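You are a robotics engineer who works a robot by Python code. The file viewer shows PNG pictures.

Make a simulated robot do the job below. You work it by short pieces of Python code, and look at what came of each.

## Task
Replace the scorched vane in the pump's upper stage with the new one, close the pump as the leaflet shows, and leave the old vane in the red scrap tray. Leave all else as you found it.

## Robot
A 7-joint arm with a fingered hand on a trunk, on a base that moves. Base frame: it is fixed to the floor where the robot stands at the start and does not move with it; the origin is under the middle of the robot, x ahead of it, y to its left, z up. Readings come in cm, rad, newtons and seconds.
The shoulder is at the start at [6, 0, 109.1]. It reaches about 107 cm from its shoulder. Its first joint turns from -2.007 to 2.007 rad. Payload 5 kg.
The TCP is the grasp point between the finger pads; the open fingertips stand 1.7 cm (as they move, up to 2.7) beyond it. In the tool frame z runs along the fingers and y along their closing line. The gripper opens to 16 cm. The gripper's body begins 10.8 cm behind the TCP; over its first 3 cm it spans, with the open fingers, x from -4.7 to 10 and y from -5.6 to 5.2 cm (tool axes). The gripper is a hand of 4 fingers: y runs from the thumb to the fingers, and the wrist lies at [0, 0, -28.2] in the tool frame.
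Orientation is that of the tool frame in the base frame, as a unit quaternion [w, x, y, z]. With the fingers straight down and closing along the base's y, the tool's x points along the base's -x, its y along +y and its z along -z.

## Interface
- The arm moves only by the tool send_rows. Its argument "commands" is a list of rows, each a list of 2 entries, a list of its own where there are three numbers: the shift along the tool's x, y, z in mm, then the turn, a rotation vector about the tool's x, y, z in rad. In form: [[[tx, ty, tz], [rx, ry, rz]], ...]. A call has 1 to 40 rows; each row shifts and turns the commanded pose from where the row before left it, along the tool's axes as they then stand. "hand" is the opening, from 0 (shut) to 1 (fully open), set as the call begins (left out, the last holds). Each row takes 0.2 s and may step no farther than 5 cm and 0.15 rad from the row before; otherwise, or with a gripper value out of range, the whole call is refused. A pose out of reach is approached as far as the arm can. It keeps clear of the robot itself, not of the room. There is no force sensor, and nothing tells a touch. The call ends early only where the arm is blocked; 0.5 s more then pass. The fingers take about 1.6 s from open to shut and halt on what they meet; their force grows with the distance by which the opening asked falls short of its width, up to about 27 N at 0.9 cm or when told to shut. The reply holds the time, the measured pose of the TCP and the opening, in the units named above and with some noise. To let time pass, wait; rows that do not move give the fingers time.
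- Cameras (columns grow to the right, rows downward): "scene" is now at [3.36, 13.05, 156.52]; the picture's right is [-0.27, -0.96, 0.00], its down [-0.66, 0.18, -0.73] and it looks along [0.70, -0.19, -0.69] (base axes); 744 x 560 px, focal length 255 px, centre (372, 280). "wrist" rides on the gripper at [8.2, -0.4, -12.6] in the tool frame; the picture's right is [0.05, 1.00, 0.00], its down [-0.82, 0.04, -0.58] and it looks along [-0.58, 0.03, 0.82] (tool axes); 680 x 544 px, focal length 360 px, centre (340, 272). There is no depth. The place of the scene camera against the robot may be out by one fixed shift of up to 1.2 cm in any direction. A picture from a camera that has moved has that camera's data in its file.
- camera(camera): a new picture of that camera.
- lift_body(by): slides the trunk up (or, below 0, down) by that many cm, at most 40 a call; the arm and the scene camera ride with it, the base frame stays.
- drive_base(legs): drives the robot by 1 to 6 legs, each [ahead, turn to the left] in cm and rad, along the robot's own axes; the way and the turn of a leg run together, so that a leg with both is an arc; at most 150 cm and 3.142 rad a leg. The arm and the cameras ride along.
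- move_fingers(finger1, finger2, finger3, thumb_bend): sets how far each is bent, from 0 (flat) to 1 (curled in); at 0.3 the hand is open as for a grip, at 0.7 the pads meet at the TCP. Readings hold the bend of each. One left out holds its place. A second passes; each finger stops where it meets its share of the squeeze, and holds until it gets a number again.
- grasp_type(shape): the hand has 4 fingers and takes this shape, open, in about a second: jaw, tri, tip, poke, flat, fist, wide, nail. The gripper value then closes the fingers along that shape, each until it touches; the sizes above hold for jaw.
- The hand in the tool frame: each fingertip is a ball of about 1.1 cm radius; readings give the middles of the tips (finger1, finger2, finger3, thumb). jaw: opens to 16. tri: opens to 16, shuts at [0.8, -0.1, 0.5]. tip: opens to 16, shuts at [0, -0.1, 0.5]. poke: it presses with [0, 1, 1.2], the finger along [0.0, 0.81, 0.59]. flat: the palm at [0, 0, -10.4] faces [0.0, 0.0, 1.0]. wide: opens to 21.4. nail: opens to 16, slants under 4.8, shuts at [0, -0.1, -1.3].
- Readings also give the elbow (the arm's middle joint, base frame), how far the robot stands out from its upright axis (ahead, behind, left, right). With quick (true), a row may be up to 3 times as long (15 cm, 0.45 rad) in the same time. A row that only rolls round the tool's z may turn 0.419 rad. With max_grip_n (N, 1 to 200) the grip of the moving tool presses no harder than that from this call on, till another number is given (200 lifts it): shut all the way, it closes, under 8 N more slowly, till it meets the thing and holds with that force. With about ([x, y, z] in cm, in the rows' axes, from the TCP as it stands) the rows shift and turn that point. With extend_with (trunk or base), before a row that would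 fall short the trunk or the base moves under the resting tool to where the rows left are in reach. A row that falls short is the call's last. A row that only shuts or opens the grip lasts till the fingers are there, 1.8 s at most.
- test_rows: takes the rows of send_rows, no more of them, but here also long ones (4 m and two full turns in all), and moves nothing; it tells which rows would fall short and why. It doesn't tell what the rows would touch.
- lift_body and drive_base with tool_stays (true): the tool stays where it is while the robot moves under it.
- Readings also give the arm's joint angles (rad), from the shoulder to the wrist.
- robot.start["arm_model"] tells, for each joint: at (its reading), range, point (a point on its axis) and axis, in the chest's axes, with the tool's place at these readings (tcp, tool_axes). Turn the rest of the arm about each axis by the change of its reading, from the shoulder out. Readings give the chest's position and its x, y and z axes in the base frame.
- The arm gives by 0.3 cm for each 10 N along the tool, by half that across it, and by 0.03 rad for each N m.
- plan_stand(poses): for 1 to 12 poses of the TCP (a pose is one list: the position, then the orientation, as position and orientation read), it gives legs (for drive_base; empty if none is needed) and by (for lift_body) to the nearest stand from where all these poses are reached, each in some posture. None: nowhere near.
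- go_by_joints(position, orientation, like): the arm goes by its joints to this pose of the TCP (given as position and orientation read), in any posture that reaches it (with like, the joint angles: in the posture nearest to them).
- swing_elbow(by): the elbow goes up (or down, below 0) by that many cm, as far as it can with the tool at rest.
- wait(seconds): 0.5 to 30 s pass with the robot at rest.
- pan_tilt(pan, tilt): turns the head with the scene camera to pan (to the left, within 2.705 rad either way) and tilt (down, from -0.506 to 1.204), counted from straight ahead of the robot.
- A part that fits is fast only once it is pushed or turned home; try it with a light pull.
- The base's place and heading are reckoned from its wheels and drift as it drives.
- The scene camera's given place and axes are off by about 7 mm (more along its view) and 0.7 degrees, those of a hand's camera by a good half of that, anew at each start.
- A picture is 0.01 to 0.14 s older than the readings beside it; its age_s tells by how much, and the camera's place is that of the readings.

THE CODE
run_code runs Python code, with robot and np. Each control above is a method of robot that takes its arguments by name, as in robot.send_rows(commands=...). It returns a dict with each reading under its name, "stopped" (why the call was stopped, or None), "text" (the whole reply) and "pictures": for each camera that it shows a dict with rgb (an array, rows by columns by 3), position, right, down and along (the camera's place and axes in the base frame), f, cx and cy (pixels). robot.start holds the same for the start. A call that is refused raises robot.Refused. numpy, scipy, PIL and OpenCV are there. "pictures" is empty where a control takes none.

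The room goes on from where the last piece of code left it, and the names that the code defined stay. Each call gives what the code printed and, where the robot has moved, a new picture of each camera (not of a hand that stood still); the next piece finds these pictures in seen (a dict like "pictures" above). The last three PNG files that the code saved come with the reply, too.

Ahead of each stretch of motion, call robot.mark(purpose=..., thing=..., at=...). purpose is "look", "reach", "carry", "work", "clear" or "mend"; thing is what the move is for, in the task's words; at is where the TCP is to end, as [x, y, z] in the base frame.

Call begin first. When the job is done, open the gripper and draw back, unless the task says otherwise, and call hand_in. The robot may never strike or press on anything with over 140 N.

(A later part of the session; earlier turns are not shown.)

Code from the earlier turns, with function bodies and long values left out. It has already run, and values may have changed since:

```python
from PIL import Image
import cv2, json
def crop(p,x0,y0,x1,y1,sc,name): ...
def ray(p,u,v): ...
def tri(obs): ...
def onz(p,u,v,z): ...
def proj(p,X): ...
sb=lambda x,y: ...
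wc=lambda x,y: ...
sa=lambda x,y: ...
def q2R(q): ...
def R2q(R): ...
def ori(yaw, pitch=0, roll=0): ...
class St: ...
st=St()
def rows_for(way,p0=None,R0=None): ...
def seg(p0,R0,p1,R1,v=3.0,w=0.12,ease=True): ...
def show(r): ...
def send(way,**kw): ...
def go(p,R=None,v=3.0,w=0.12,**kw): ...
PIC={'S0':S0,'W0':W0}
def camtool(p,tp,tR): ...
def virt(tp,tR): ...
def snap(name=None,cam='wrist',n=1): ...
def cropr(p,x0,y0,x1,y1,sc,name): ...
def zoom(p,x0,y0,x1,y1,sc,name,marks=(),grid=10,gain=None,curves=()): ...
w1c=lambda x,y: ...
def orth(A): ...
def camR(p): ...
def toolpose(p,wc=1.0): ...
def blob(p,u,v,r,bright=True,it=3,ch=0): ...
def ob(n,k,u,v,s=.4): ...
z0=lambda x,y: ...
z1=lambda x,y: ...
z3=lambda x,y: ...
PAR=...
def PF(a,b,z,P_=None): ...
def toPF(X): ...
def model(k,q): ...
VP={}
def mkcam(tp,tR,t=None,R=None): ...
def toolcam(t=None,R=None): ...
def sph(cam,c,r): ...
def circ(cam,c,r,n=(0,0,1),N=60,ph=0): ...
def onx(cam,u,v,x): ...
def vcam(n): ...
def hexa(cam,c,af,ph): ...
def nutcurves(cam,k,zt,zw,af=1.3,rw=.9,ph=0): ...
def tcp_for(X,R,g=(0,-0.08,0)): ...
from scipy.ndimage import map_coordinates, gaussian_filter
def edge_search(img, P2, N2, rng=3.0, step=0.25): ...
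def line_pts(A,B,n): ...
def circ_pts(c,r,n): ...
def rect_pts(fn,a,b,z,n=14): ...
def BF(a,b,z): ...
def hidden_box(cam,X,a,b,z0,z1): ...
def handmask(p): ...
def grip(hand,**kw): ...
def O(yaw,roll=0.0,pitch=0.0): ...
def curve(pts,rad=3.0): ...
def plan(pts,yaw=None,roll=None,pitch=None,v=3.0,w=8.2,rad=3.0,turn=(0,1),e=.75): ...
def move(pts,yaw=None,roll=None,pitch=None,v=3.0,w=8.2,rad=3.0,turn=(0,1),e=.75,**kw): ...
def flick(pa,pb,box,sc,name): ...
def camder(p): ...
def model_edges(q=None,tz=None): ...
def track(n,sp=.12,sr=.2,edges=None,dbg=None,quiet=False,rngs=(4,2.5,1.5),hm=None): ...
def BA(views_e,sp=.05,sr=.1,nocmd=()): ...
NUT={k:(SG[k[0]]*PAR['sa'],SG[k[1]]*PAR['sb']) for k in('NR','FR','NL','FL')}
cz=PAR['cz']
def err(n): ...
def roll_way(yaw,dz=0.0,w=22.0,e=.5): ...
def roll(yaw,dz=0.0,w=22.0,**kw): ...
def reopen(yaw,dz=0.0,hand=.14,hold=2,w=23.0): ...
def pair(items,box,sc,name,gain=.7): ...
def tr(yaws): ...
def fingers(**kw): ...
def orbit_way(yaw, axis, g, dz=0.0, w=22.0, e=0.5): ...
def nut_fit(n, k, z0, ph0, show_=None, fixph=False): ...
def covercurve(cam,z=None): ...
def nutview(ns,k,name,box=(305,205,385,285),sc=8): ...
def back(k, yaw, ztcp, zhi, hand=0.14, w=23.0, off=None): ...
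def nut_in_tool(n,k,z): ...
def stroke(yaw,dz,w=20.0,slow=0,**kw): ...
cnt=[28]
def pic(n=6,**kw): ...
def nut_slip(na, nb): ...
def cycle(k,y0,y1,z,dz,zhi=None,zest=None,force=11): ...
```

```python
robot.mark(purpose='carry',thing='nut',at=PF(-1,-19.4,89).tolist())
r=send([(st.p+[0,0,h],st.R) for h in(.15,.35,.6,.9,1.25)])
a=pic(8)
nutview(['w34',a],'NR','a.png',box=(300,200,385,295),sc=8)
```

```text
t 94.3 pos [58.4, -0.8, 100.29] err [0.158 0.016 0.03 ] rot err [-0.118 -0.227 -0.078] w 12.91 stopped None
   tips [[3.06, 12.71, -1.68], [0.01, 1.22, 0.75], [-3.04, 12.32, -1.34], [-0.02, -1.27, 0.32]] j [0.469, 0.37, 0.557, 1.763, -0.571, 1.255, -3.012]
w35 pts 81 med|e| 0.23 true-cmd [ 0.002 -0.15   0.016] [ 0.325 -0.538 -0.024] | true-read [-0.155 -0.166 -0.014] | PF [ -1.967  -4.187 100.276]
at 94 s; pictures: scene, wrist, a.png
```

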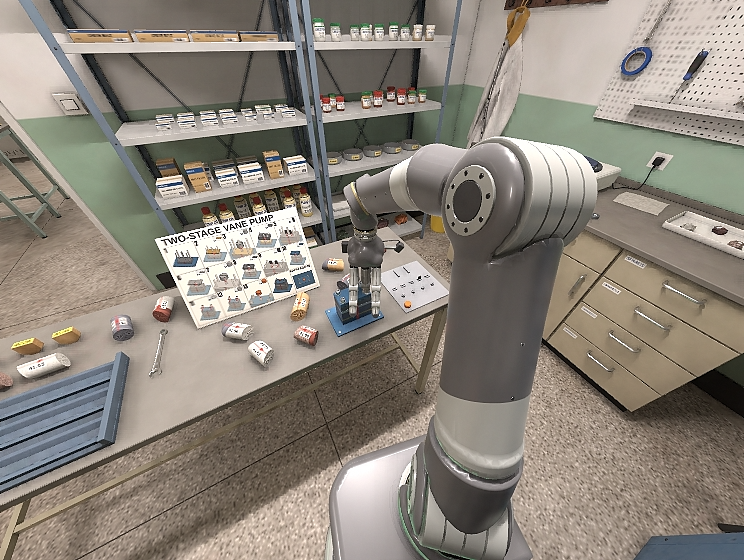

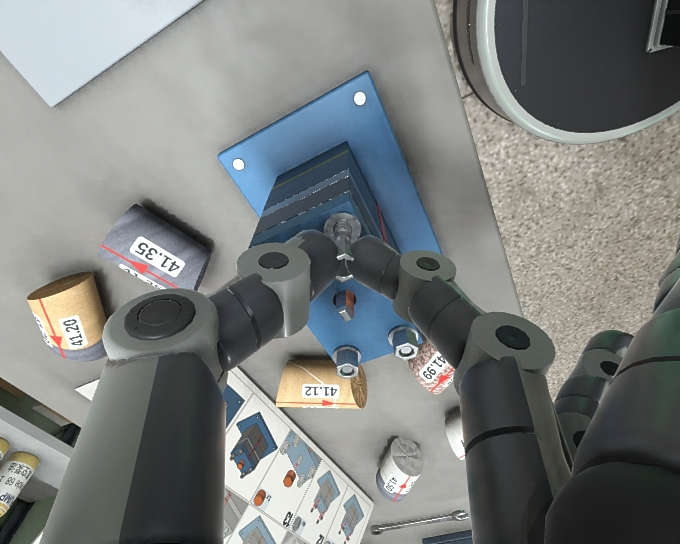

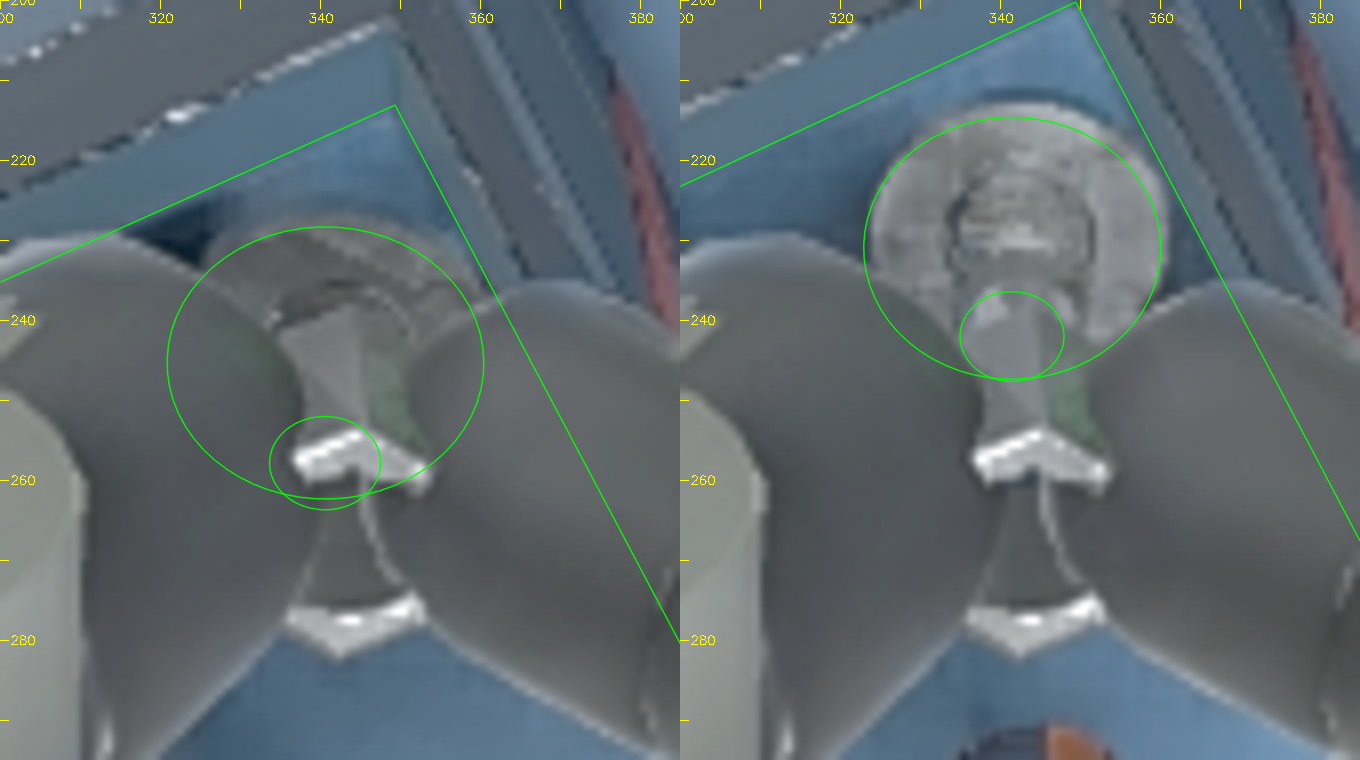

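```python
PEG={i:(-1.0,-19.39-4.392*(i-1)) for i in(1,2,3,4)}
Bz=PAR['Bz']; PG=dict(rc=.68,hc=.62,rp=.36,hp=1.24)
def pegcurves(cam,i): 
    a,b=PEG[i]; return [circ(cam,PF(a,b,Bz),PG['rc']),circ(cam,PF(a,b,Bz+PG['hc']),PG['rc']),circ(cam,PF(a,b,Bz+PG['hp']),PG['rp'])]
ims=[]
for n,i in(('w8',1),('w8',2),('w21',1),('w15',1),('w14',1),('w18',1)):
    cam=vcam(n); u=proj(cam,PF(*PEG[i],Bz+.6)); h=32 if n=='w8' else 16
    if n=='w15': n='w27'; cam=vcam(n); i=2; u=proj(cam,PF(*PEG[i],Bz+.6))
    u=np.round(u); ims.append(zoom(PIC[n],u[0]-h,u[1]-h,u[0]+h,u[1]+h,224/h,'a.png',curves=pegcurves(cam,i)))
Image.fromarray(np.vstack([np.hstack(ims[:3]),np.hstack(ims[3:])])).save('a.png')
for n in('w32','w33','w34'): print(n,nut_in_tool(n,'NR',98.3))
```

```text
w32 [-0.084 -0.061  0.414]
w33 [ 0.007 -0.125  0.421]
w34 [-0.124 -0.052  0.648]
at 94 s; pictures: a.png
```

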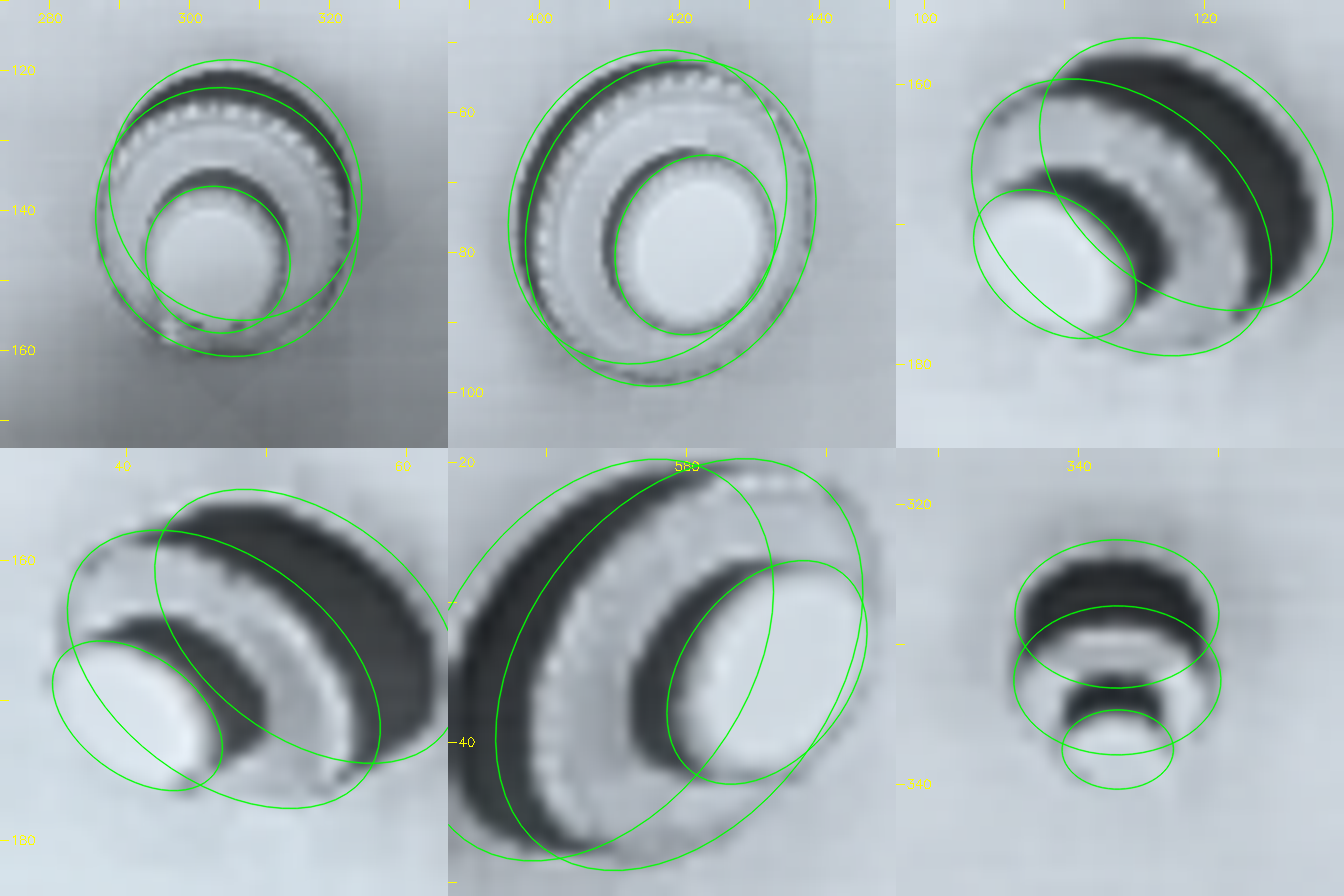

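```python
PG.update(rc=.63,hc=.7,rp=.35,hp=1.28)
def ontool(u,v,z):
    o,d=ray(toolcam(),u,v); return o+d*(z-o[2])/d[2]
for z in(-.3,-.15,0): print(ontool(343.6,267.6,z))
G=ontool(343.6,267.6,-.15); G[2]=0
tg=PF(*PEG[1],90.6)-O(-90).apply(G)
robot.mark(purpose='carry',thing='nut',at=(tg-[0,0,2.2]).tolist())
r=move([st.p+[0,0,2.2],PF(-1,-15,102.5),tg+[0,0,5],tg],yaw=-90,turn=(0,.9))
a=pic(8); cam=vcam(a)
zoom(PIC[a],290,180,400,300,8,'a.png',curves=pegcurves(cam,1),gain=.8)
zoom(PIC[a],290,180,400,300,8,'b.png',gain=.8)
```

```text
[ 0.046  0.058 -0.3  ]
[-0.056  0.066 -0.15 ]
[-0.158  0.074  0.   ]
t 99.3 pos [62.29, -15.71, 90.6] err [-0.024 -0.126  0.   ] rot err [0.    0.    0.242] w 12.91 stopped None
   tips [[3.06, 12.71, -1.68], [0.01, 1.22, 0.75], [-3.04, 12.32, -1.34], [-0.02, -1.27, 0.32]] j [0.283, 0.583, 0.017, 1.632, -0.304, 1.086, -0.77]
w36 pts 43 med|e| 0.15 true-cmd [0.011 0.008 0.044] [-0.034 -0.031  0.204] | true-read [0.035 0.134 0.044] | PF [ -1.053 -19.328  90.644]
at 99 s; pictures: scene, wrist, a.png, b.png
```

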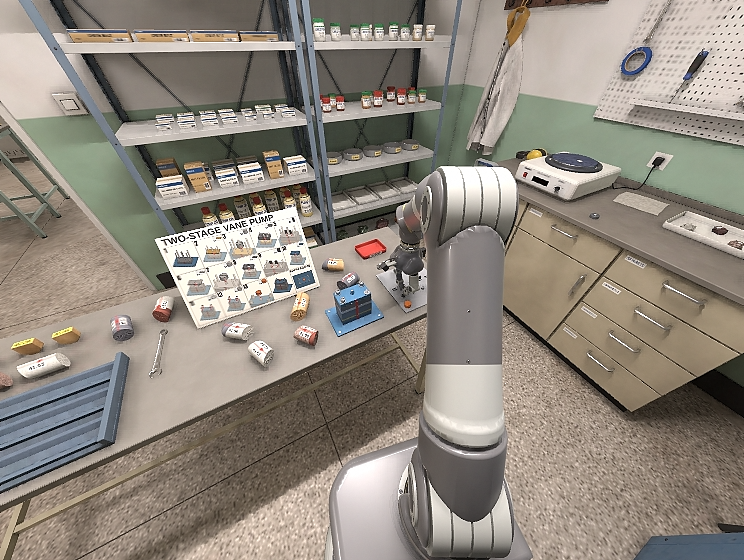

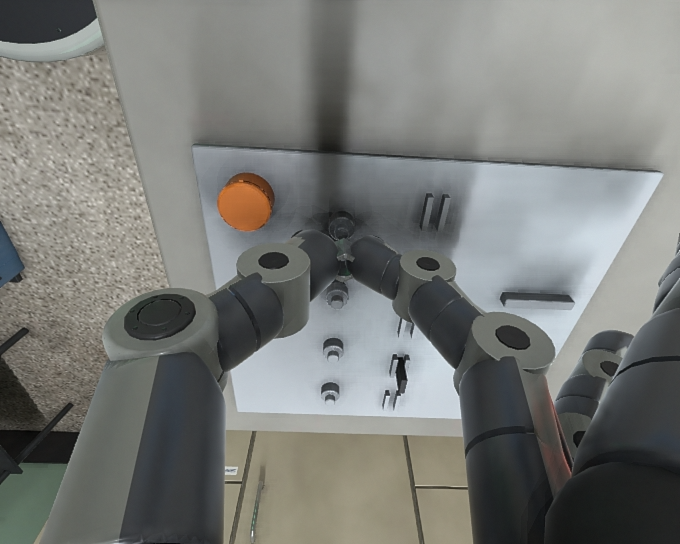

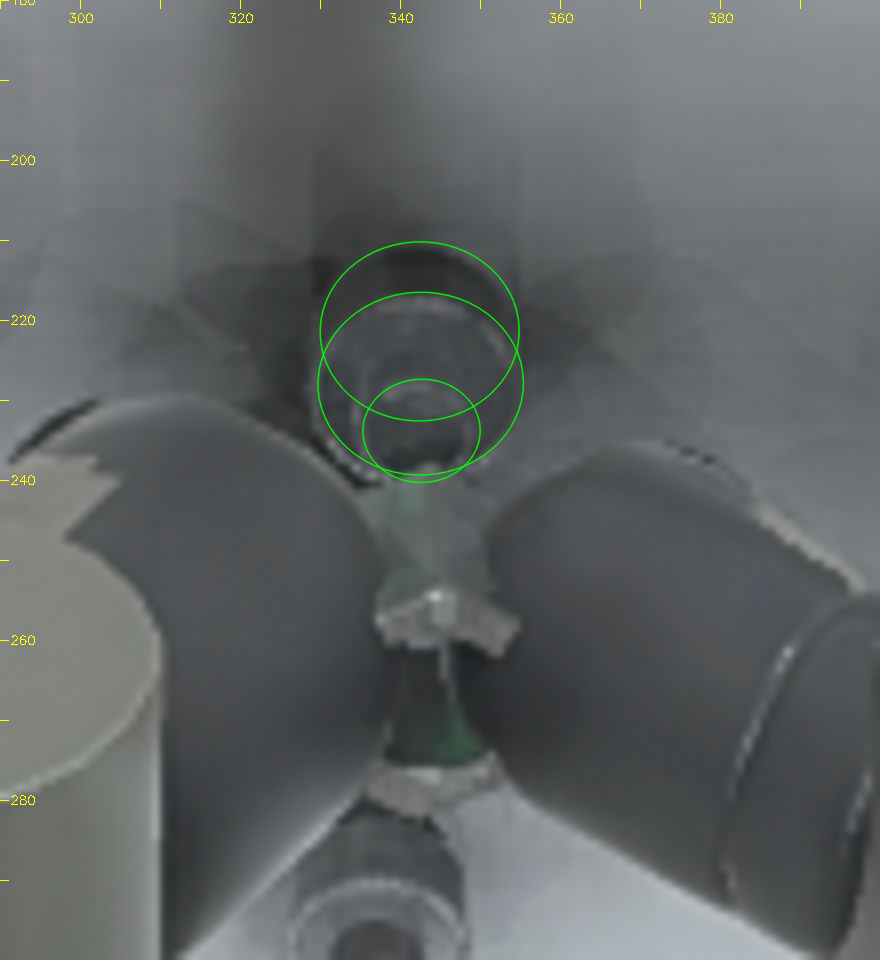

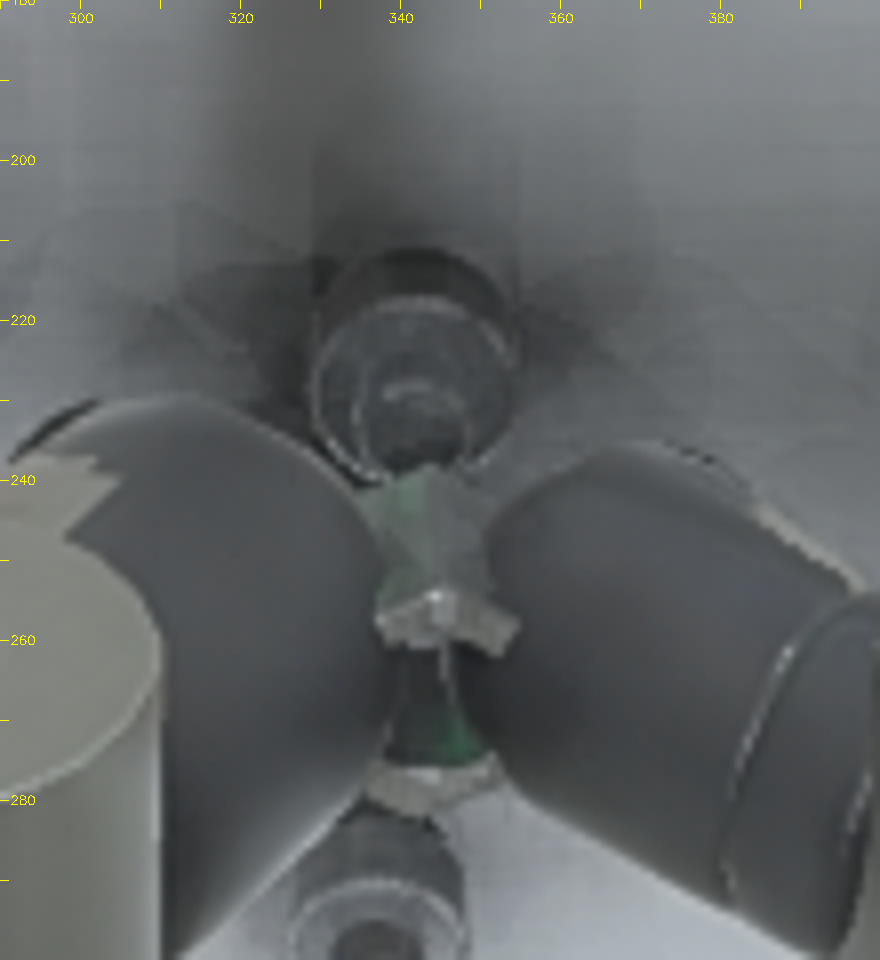

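```python
zt=VP['w36'][0][2]-(Bz+PG['hp']); pg=ontool(341.6,234.4,zt); print(pg,G)
d=st.R.apply(np.r_[(pg-G)[:2],0]); print(d)
tg=st.p+d; tg[2]=88.62
r=move([np.r_[tg[:2],89.6],tg],v=.45,rad=.3)
a=pic(8); cam=vcam(a)
pair([(PIC[a],[]),(PIC[a],pegcurves(cam,1))],(300,205,385,300),8,'a.png')
```

```text
[-0.091  0.004  2.717] [-0.056  0.066  0.   ]
[-0.053 -0.047  0.   ]
t 100.8 pos [62.24, -15.58, 88.55] err [-0.021  0.05  -0.07 ] rot err [0.    0.    0.242] w 12.91 stopped None
   tips [[3.06, 12.71, -1.68], [0.01, 1.22, 0.75], [-3.04, 12.32, -1.34], [-0.02, -1.27, 0.32]] j [0.284, 0.611, 0.017, 1.644, -0.291, 1.037, -0.754]
w37 pts 32 med|e| 0.15 true-cmd [ 0.037  0.037 -0.004] [-0.028  0.009  0.225] | true-read [ 0.057 -0.013  0.066] | PF [ -1.084 -19.34   88.616]
at 101 s; pictures: scene, wrist, _t.png, a.png
```

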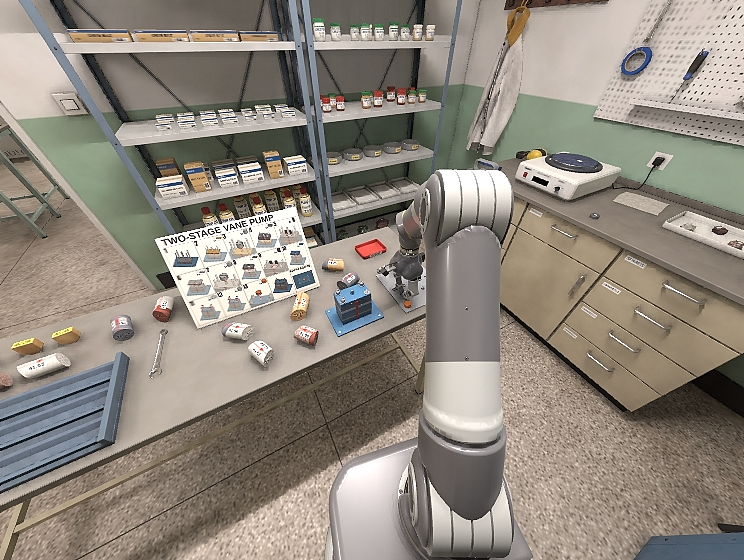

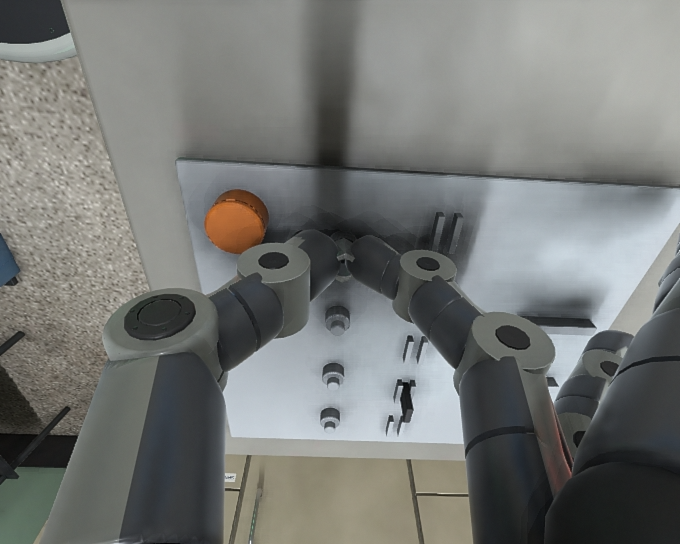

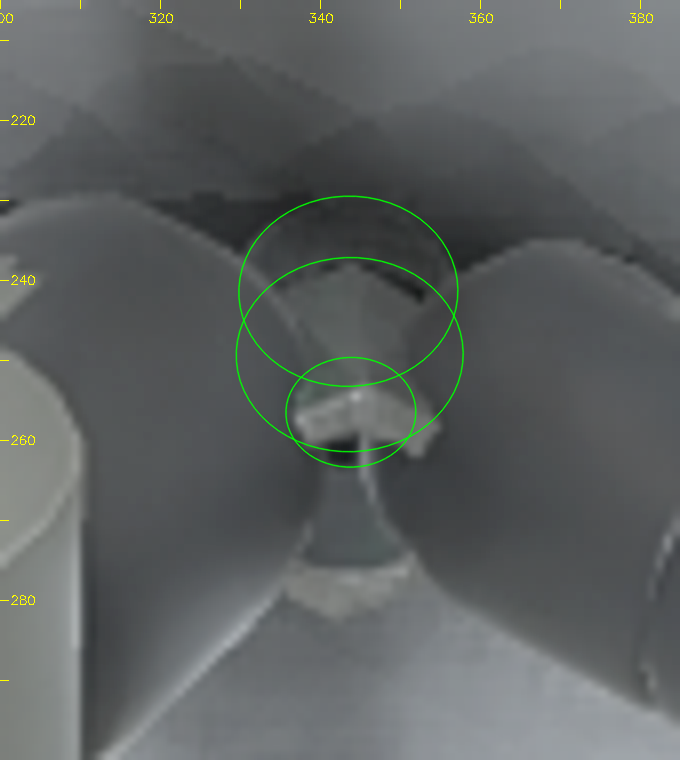

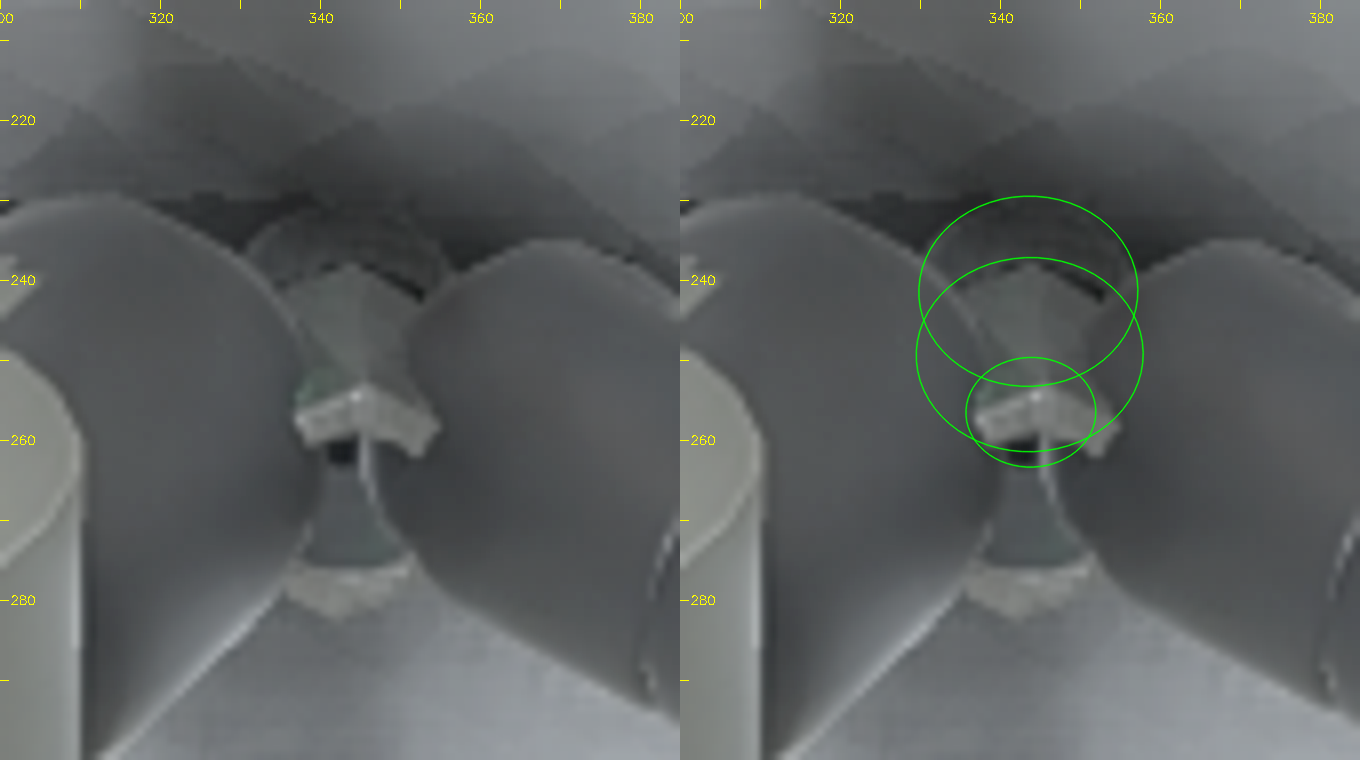

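```python
r=move([st.p-[0,0,.17]])
def release(up=2.2,hand=.14,hold=3):
    p0=st.p.copy(); return send([(p0,st.R)]*hold+[(p0+[0,0,up*f],st.R) for f in(.1,.35,.68,1)],hand=hand)
robot.mark(purpose='clear',thing='nut',at=(st.p+[0,0,2.2]).tolist())
release(); a=pic(6); zoom(PIC[a],300,190,390,280,9,'b.png',gain=.7)
OFF=np.array([.06,-.07,0])
def goto_nut(k,yaw,z,via,hand=.14):
    t=PF(*NUT[k],z)-OFF
    robot.mark(purpose='reach',thing='nut',at=t.tolist())
    r=move(via+[np.r_[t[:2],102.6],np.r_[t[:2],100.3]],yaw=yaw,turn=(0,.92),hand=hand)
    a=pic(); e=VP[a][0]-PF(*NUT[k],0); e[2]=0
    r=move([np.r_[(st.p-.7*e)[:2],z]],v=.6); a=pic(); print('   nut in tool',nut_in_tool(a,k,z-.5)); return a
a=goto_nut('FR',-240,98.6,[st.p+[0,0,9],PF(1,-9,103)])
nut_fit(a,'FR',cz+1.45,0,'a.png')
```

```text
t 101.3 pos [62.25, -15.51, 88.56] err [-0.011  0.12   0.11 ] rot err [0.    0.    0.242] w 12.91 stopped None
   tips [[3.06, 12.71, -1.68], [0.01, 1.22, 0.75], [-3.04, 12.32, -1.34], [-0.02, -1.27, 0.32]] j [0.284, 0.613, 0.017, 1.644, -0.29, 1.035, -0.754]
t 103.9 pos [62.38, -15.61, 90.65] err [0.119 0.02  0.   ] rot err [ 0.089 -0.072  0.242] w 2.37 stopped None
   tips [[3.02, 12.47, -1.49], [0.01, 2.16, 0.63], [-3.01, 12.37, -1.4], [0.03, -2.37, 0.36]] j [0.284, 0.581, 0.017, 1.634, -0.304, 1.084, -0.77]
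w38 pts 42 med|e| 0.12 true-cmd [0.055 0.053 0.007] [-0.102 -0.054  0.209] | true-read [-0.065  0.032  0.007] | PF [ -1.063 -19.328  90.657]
t 108.8 pos [61.83, 0.07, 100.26] err [-0.103  0.062 -0.04 ] rot err [-0.361  0.035 -0.152] w 2.37 stopped None
   tips [[3.02, 12.47, -1.49], [0.01, 2.16, 0.63], [-3.13, 12.48, -1.45], [0.03, -2.37, 0.36]] j [-0.354, 0.447, -0.459, 1.635, -0.157, 1.307, 1.887]
w39 pts 86 med|e| 0.28 true-cmd [-0.126 -0.113 -0.035] [ 0.007 -0.311 -0.335] | true-read [-0.023 -0.175  0.005] | PF [  1.697  -4.095 100.265]
t 109.9 pos [62.02, 0.06, 98.62] err [-0.043  0.022  0.02 ] rot err [-0.361  0.035 -0.152] w 2.36 stopped None
   tips [[3.02, 12.47, -1.49], [0.01, 2.16, 0.63], [-3.13, 12.48, -1.45], [0.03, -2.37, 0.36]] j [-0.349, 0.468, -0.454, 1.649, -0.131, 1.267, 1.892]
w40 pts 83 med|e| 0.36 true-cmd [-0.091 -0.118  0.027] [-0.019 -0.211 -0.153] | true-read [-0.049 -0.14   0.007] | PF [ 1.863 -4.105 98.627]
   nut in tool [-0.001 -0.027  0.527]
w40 FR nut top above seat 0.045 angle -24 score 5.0
at 110 s; pictures: scene, wrist, b.png, a.png
```

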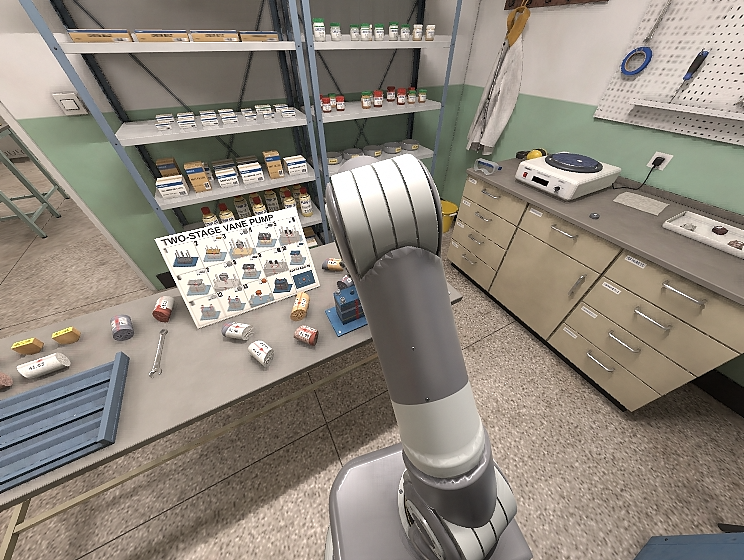

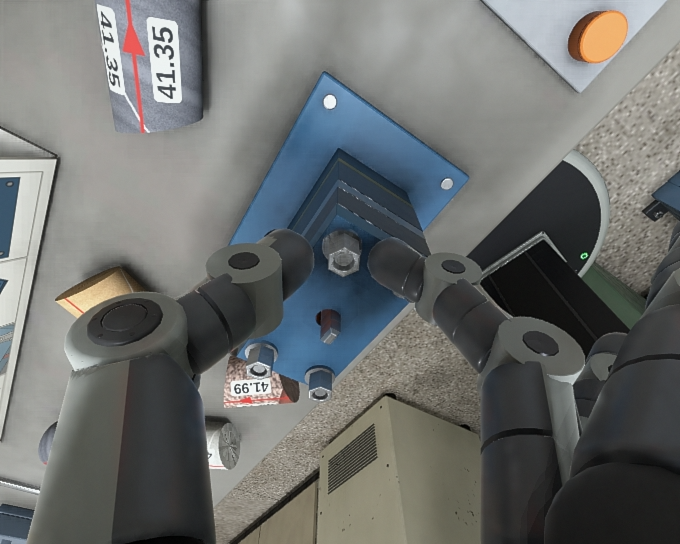

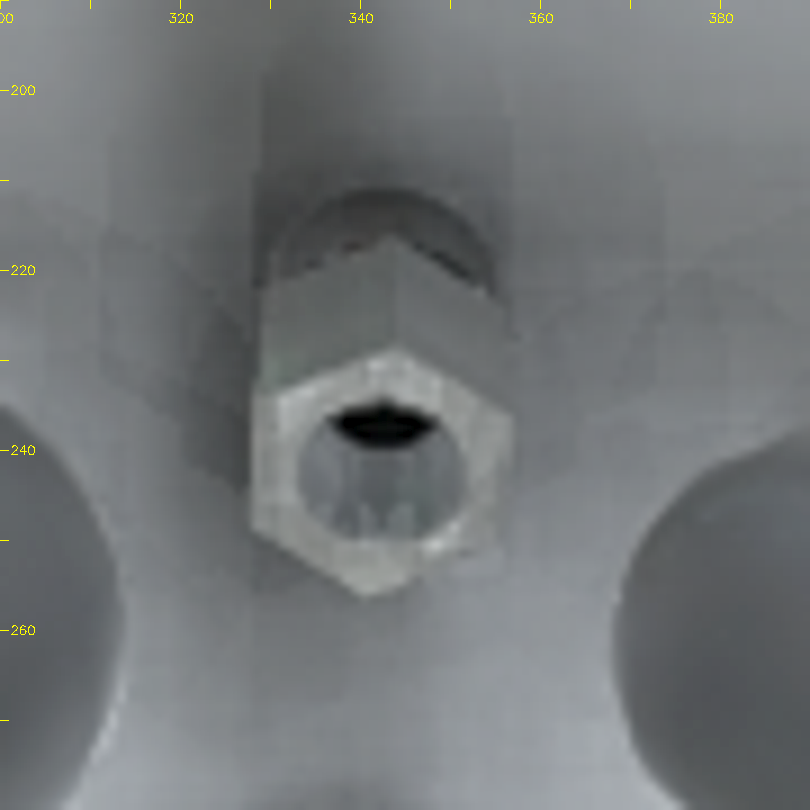

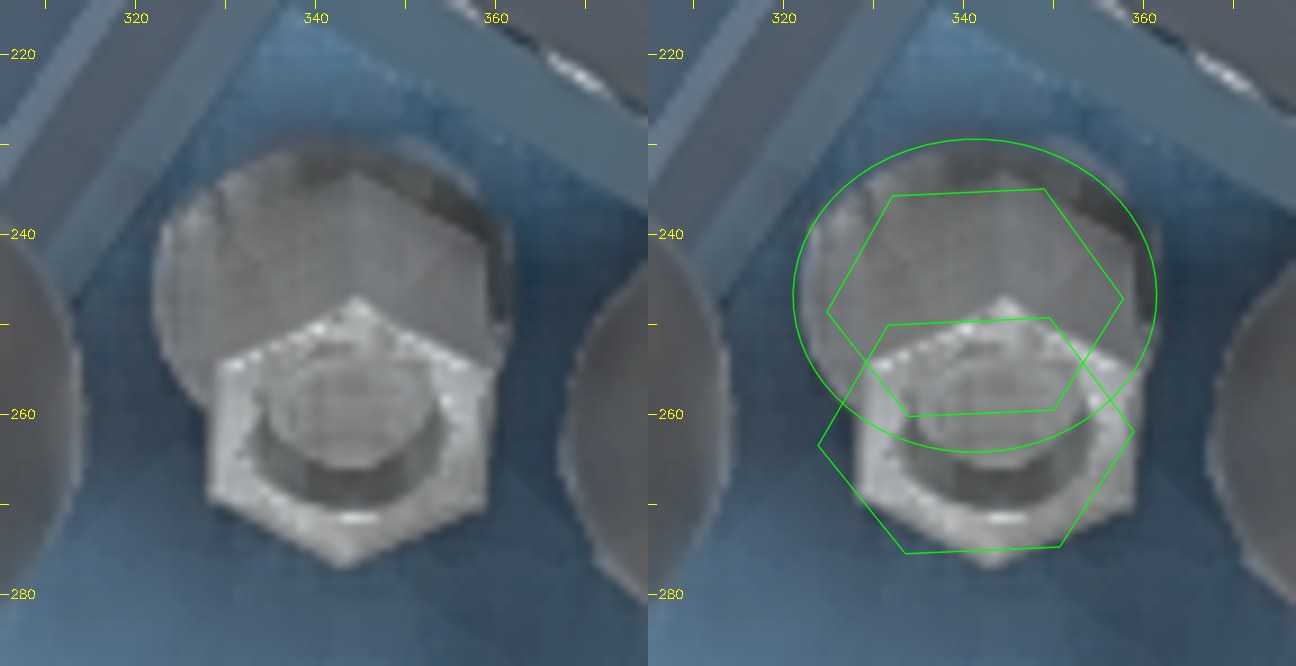

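```python
def hexfit(n,zt,u0=None,ph0=0,r=3.0,dph=10,af=1.28,hide=True):
    # the nut's top hexagon in the tool frame, at the given tool z
    p=PIC[n]; tc=toolcam(); img=p['rgb'].astype(float); gi=np.stack([gaussian_filter(img[...,c],.5) for c in range(3)],-1)
    c0=ontool(*u0,zt) if u0 is not None else np.array([0,.04,zt])
    tcs=[(proj(tc,p['tips'][i]),r_*360/15.3) for i,r_ in((1,1.05),(3,1.22))]
    def score(x):
        an=np.radians(x[2]+60*np.arange(7)); V=np.r_[x[:2],zt]+af/np.sqrt(3)*np.c_[np.cos(an),np.sin(an),0*an]
        V2=proj(tc,V); L=[line_pts(V2[i],V2[i+1],7) for i in range(6)]
        U=np.vstack([l[0] for l in L]); T=np.vstack([l[1] for l in L]); N=np.c_[-T[:,1],T[:,0]]
        ok=np.all([np.linalg.norm(U-c_,axis=1)>r_+.5 for c_,r_ in tcs],0) if hide else np.ones(len(U),bool)
        f=lambda Q:np.stack([map_coordinates(gi[...,c],[Q[:,1]-.5,Q[:,0]-.5],order=1) for c in range(3)],-1)
        return np.sqrt(np.linalg.norm(f(U+.7*N)-f(U-.7*N),axis=1)[ok]).mean(),V2
    g=np.arange(-r,r+.01,.75)*.042
    best=max((score([c0[0]+a*1.2,c0[1]+b,ph])[0],c0[0]+a*1.2,c0[1]+b,ph) for a in g for b in g for ph in ph0+np.arange(-dph,dph+1,5.))
    from scipy.optimize import minimize
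    s=minimize(lambda x:-score(x*[1,1,100])[0],np.array(best[1:])/[1,1,100],method='Nelder-Mead',options=dict(initial_simplex=np.array(best[1:])/[1,1,100]+np.vstack([np.zeros(3),.02*np.eye(3)]),xatol=2e-3,fatol=1e-3))
    x=s.x*[1,1,100]; print('   hex',n,'tool xy',x[:2],'angle %.1f'%x[2],'score %.1f'%-s.fun); return x,score(x)[1]
x,V=hexfit('w40',98.627-(cz+1.45),r=4)
AX={'FR':st.p.copy()}
def back(k,yaw,ztcp,zhi,hand=.14,w=23.0,**kw):
    ax=AX[k]; sg=np.sign(yaw-st.yaw); y0=st.yaw; z0=st.p[2]
    way=[]
    for f,dy in((.03,0),(.15,0),(.45,2),(.8,8),(1,16)):
        way.append((np.r_[st.p[:2]+(ax[:2]-st.p[:2])*f,z0+(zhi-z0)*f],O(y0+sg*dy)))
    ya,yb=y0+sg*16,yaw-sg*15; n=int(np.ceil(abs(yb-ya)/w))
    way+=[(np.r_[ax[:2],zhi],O(ya+(yb-ya)*(i+1)/n)) for i in range(n)]
    for f,dy in((.15,7),(.45,2),(.8,0),(1,0)):
        way.append((np.r_[ax[:2],zhi+(ztcp-zhi)*f],O(yaw-sg*dy)))
    r=send(way,hand=hand,**kw); st.yaw=yaw; return r
def pinch(): return fingers(finger1=0.0,finger3=0.0,finger2=.70,thumb_bend=.685)
robot.mark(purpose='work',thing='nut',at=st.p.tolist())
grip(0,max_grip_n=16); fingers(finger1=0.0,finger3=0.0)
stroke(60,.12,slow=30); c1=pic()
back('FR',-240,98.62,100.0,max_grip_n=20); a=pic(); hexfit(a,VP[a][0][2]-(cz+1.53))
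pinch(); b=pic(quiet=True); stroke(60,.1); c=pic()
nutview([c1,a,b,c],'FR','a.png',box=(316,215,370,290),sc=7)
```

```text
hex w40 tool xy [-0.016  0.085] angle 0.1 score 9.0
t 112.0 pos [62.02, 0.07, 98.64] err [-0.043  0.032  0.04 ] rot err [-0.303 -0.116 -0.152] w 0.4 stopped None
   tips [[3.0, 10.69, -0.14], [0.05, 1.18, 0.57], [-3.07, 10.74, -0.13], [0.01, -1.2, 0.34]] j [-0.351, 0.468, -0.454, 1.649, -0.131, 1.265, 1.892]
fingers t 113.0 w 12.73 bend [0.0, 0.7, 0.14, 0.7] tips [[3.0, 12.56, -1.59], [0.05, 1.18, 0.57], [-2.97, 10.87, -0.32], [0.02, -1.15, 0.24]]
t 117.0 pos [62.17, 0.19, 98.6] err [ 0.107  0.152 -0.12 ] rot err [-0.067  0.093  0.495] w 12.83 stopped None
   tips [[2.93, 12.69, -1.74], [0.01, 1.15, 0.45], [-2.97, 10.87, -0.32], [0.04, -1.14, 0.36]] j [0.403, 0.483, 0.534, 1.644, -0.632, 1.285, -2.985]
w41 pts 103 med|e| 0.35 true-cmd [ 0.035 -0.034 -0.059] [-0.012  0.231  0.403] | true-read [-0.073 -0.186  0.061] | PF [ 2.004 -4.049 98.661]
t 122.5 pos [62.13, 0.15, 98.6] err [ 0.067  0.112 -0.02 ] rot err [-0.058  0.151 -0.105] w 2.16 stopped None
   tips [[3.02, 12.48, -1.51], [0.01, 2.21, 0.59], [-2.99, 12.47, -1.51], [0.06, -2.46, 0.35]] j [-0.335, 0.468, -0.438, 1.646, -0.136, 1.272, 1.888]
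w42 pts 82 med|e| 0.30 true-cmd [ 0.01  -0.102  0.053] [ 0.086  0.25  -0.018] | true-read [-0.058 -0.214  0.073] | PF [ 1.965 -4.111 98.673]
   hex w42 tool xy [-0.046  0.075] angle 1.6 score 8.6
fingers t 123.7 w 13.31 bend [0.01, 0.69, 0.0, 0.68] tips [[3.02, 12.67, -1.56], [0.04, 1.21, 0.65], [-2.94, 12.51, -1.62], [0.03, -1.83, 0.39]]
t 128.5 pos [61.94, 0.02, 98.87] err [-0.123 -0.018  0.15 ] rot err [0.    0.    0.175] w 13.34 stopped None
   tips [[3.02, 12.67, -1.56], [0.0, 1.14, 0.9], [-2.94, 12.51, -1.62], [0.03, -1.83, 0.39]] j [0.433, 0.487, 0.572, 1.648, -0.648, 1.288, -2.971]
w44 pts 101 med|e| 0.28 true-cmd [-0.123 -0.063  0.197] [0.388 0.079 0.051] | true-read [-0.001 -0.045  0.047] | PF [ 1.843 -4.045 98.917]
at 129 s; pictures: scene, wrist, a.png
```

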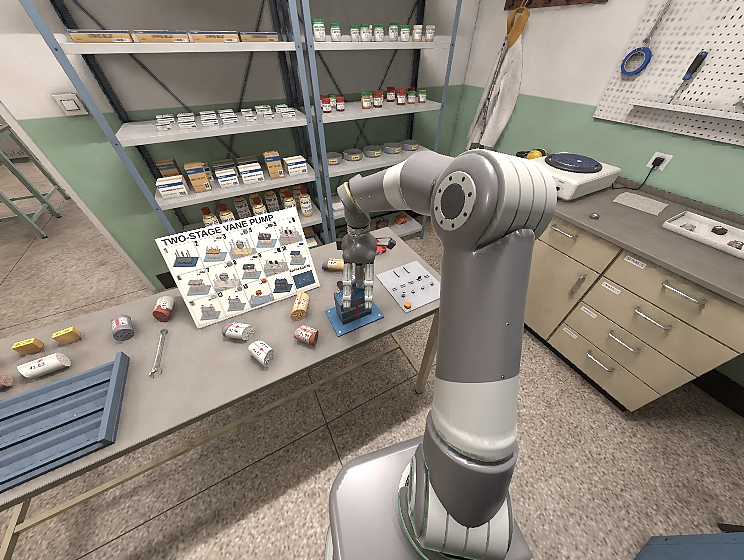

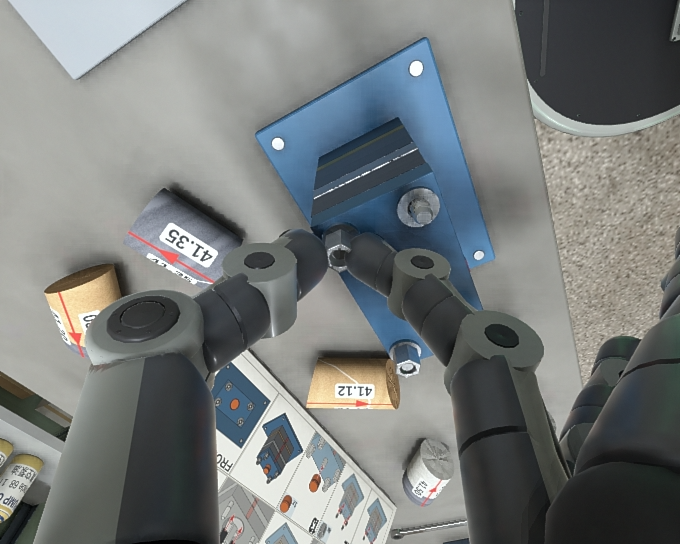

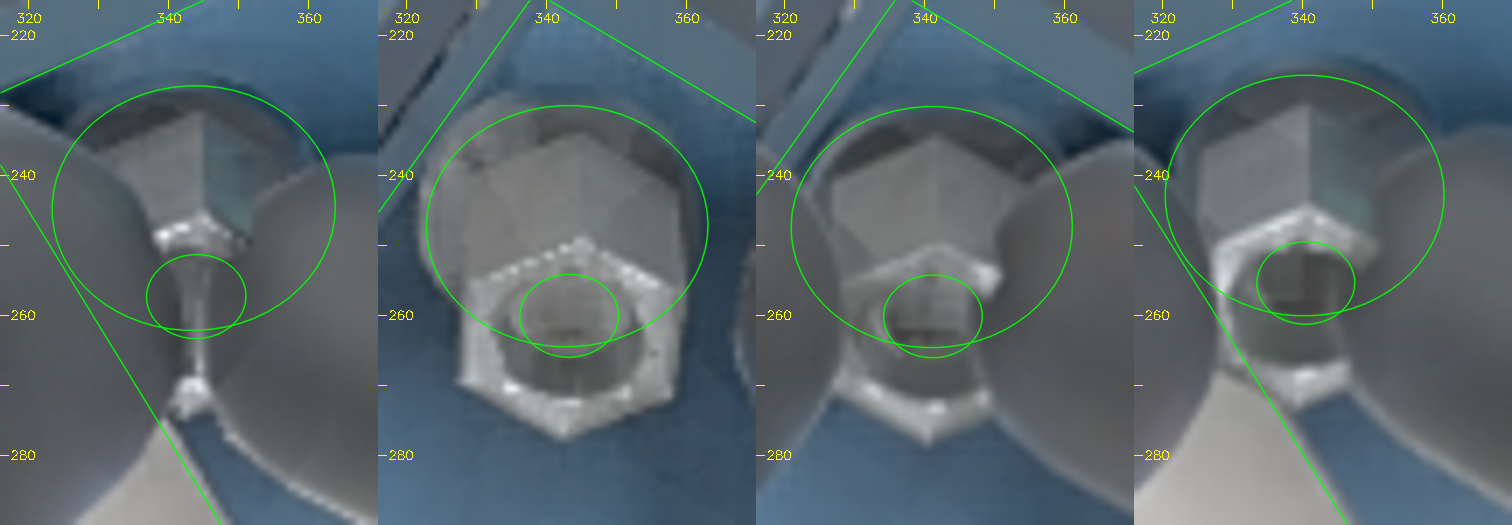

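```python
def firm(force):
    grip(0,max_grip_n=force); r=fingers(finger1=0.0,finger3=0.0)
    if max(r['bend'][0],r['bend'][2])>.11: r=fingers(finger1=0.0,finger3=0.0)
    return r
def rise(n,k):
    # nut top over its seat, from the hexagon's place along the stud's axis
    best=None
    x,V=hexfit(n,VP[n][0][2]-(cz+1.45),r=5)
    s=nut_in_tool(n,k,cz+1.45); h=(s[0]-x[0])/ (8.27/(12.43+s[2]))
    print('   rise of',k,'%.3f'%h,'stud in tool',s[:2]); return h
for n in('w12','w16','w29','w32'): rise(n,'NR')
for n in('w40','w42'): rise(n,'FR')
back('FR',-240,98.6,100.0); a1=pic(); rise(a1,'FR')
firm(8); stroke(60,.12); c=pic()
back('FR',-240,98.62,100.0); a2=pic(); rise(a2,'FR')
firm(8); stroke(60,.12); c=pic()
nutview(['w42',a1,a2,c],'FR','a.png',box=(316,215,370,290),sc=7)
```

```text
hex w12 tool xy [-0.09   0.108] angle -1.2 score 8.3
   rise of NR 0.042 stud in tool [-0.062  0.104]
   hex w16 tool xy [-0.011  0.115] angle 0.4 score 8.2
   rise of NR 0.040 stud in tool [0.015 0.086]
   hex w29 tool xy [-0.267  0.021] angle 5.6 score 7.6
   rise of NR 0.312 stud in tool [-0.064 -0.025]
   hex w32 tool xy [-0.124  0.019] angle 0.5 score 5.2
   rise of NR 0.060 stud in tool [-0.085 -0.061]
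   hex w40 tool xy [-0.016  0.086] angle 0.1 score 9.0
   rise of FR 0.025 stud in tool [ 0.    -0.027]
   hex w42 tool xy [-0.097  0.078] angle 1.5 score 8.6
   rise of FR 0.066 stud in tool [-0.054  0.057]
t 133.9 pos [62.05, 0.02, 98.73] err [-0.013 -0.018  0.13 ] rot err [ 0.14   0.314 -0.001] w 2.32 stopped None
   tips [[2.95, 12.52, -1.55], [-0.01, 2.26, 0.57], [-3.01, 12.41, -1.59], [0.03, -2.4, 0.45]] j [-0.307, 0.464, -0.403, 1.644, -0.15, 1.271, 1.899]
w45 pts 84 med|e| 0.19 true-cmd [ 0.075 -0.113 -0.038] [0.208 0.79  0.177] | true-read [ 0.088 -0.095 -0.168] | PF [ 2.027 -4.136 98.562]
   hex w45 tool xy [-0.132  0.075] angle 2.2 score 8.9
   rise of FR 0.039 stud in tool [-0.106  0.098]
t 138.0 pos [62.09, 0.03, 98.73] err [ 0.027 -0.008  0.13 ] rot err [-0.012  0.256 -0.256] w 0.34 stopped None
   tips [[3.05, 10.73, -0.19], [-0.04, 1.17, 0.61], [-2.98, 10.6, -0.14], [0.01, -1.13, 0.39]] j [-0.309, 0.464, -0.405, 1.644, -0.152, 1.271, 1.904]
fingers t 139.4 w 12.06 bend [0.07, 0.69, 0.08, 0.7] tips [[3.01, 11.92, -1.06], [-0.04, 1.17, 0.61], [-2.94, 11.64, -0.85], [-0.04, -1.29, 0.41]]
t 143.2 pos [62.12, -0.06, 98.67] err [ 0.057 -0.098 -0.05 ] rot err [ 0.067 -0.093  0.495] w 12.64 stopped None
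   tips [[2.99, 12.42, -1.47], [-0.04, 1.17, 0.61], [-3.01, 11.18, -0.31], [0.01, -1.21, 0.36]] j [0.45, 0.496, 0.595, 1.646, -0.661, 1.288, -2.967]
w46 pts 104 med|e| 0.29 true-cmd [ 0.111 -0.098 -0.022] [0.368 0.31  0.491] | true-read [0.054 0.    0.028] | PF [ 2.065 -4.128 98.698]
t 148.7 pos [62.14, 0.0, 98.65] err [ 0.077 -0.038  0.03 ] rot err [ 0.163 -0.198  0.104] w 2.25 stopped None
   tips [[2.99, 12.42, -1.47], [0.02, 2.14, 0.68], [-3.01, 12.34, -1.49], [-0.01, -2.39, 0.44]] j [-0.265, 0.452, -0.347, 1.648, -0.176, 1.258, 1.925]
w47 pts 84 med|e| 0.22 true-cmd [ 0.117 -0.154 -0.015] [0.224 0.467 0.088] | true-read [ 0.04  -0.116 -0.045] | PF [ 2.059 -4.184 98.605]
   hex w47 tool xy [-0.251  0.074] angle 1.5 score 9.0
   rise of FR 0.131 stud in tool [-0.164  0.102]
t 151.9 pos [62.0, -0.01, 98.46] err [-0.063 -0.048 -0.16 ] rot err [ 0.163 -0.198  0.255] w 0.49 stopped None
   tips [[3.0, 11.54, -0.82], [-0.01, 1.27, 0.51], [-3.1, 11.49, -0.69], [0.01, -1.35, 0.39]] j [-0.265, 0.452, -0.346, 1.649, -0.175, 1.257, 1.925]
fingers t 153.8 w 12.54 bend [0.03, 0.69, 0.07, 0.69] tips [[2.98, 12.36, -1.41], [-0.01, 1.19, 0.61], [-3.04, 11.9, -1.04], [-0.06, -1.36, 0.23]]
t 157.6 pos [62.04, -0.11, 98.74] err [-0.023 -0.148 -0.   ] rot err [-0.067  0.093  0.175] w 12.92 stopped None
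   tips [[2.99, 12.6, -1.7], [-0.01, 1.19, 0.61], [-3.0, 12.57, -1.61], [-0.06, -1.36, 0.23]] j [0.471, 0.504, 0.625, 1.642, -0.688, 1.302, -2.951]
w48 pts 105 med|e| 0.28 true-cmd [ 0.021 -0.25   0.033] [0.225 0.632 0.061] | true-read [ 0.043 -0.102  0.033] | PF [ 1.945 -4.258 98.773]
at 158 s; pictures: scene, wrist, a.png
```

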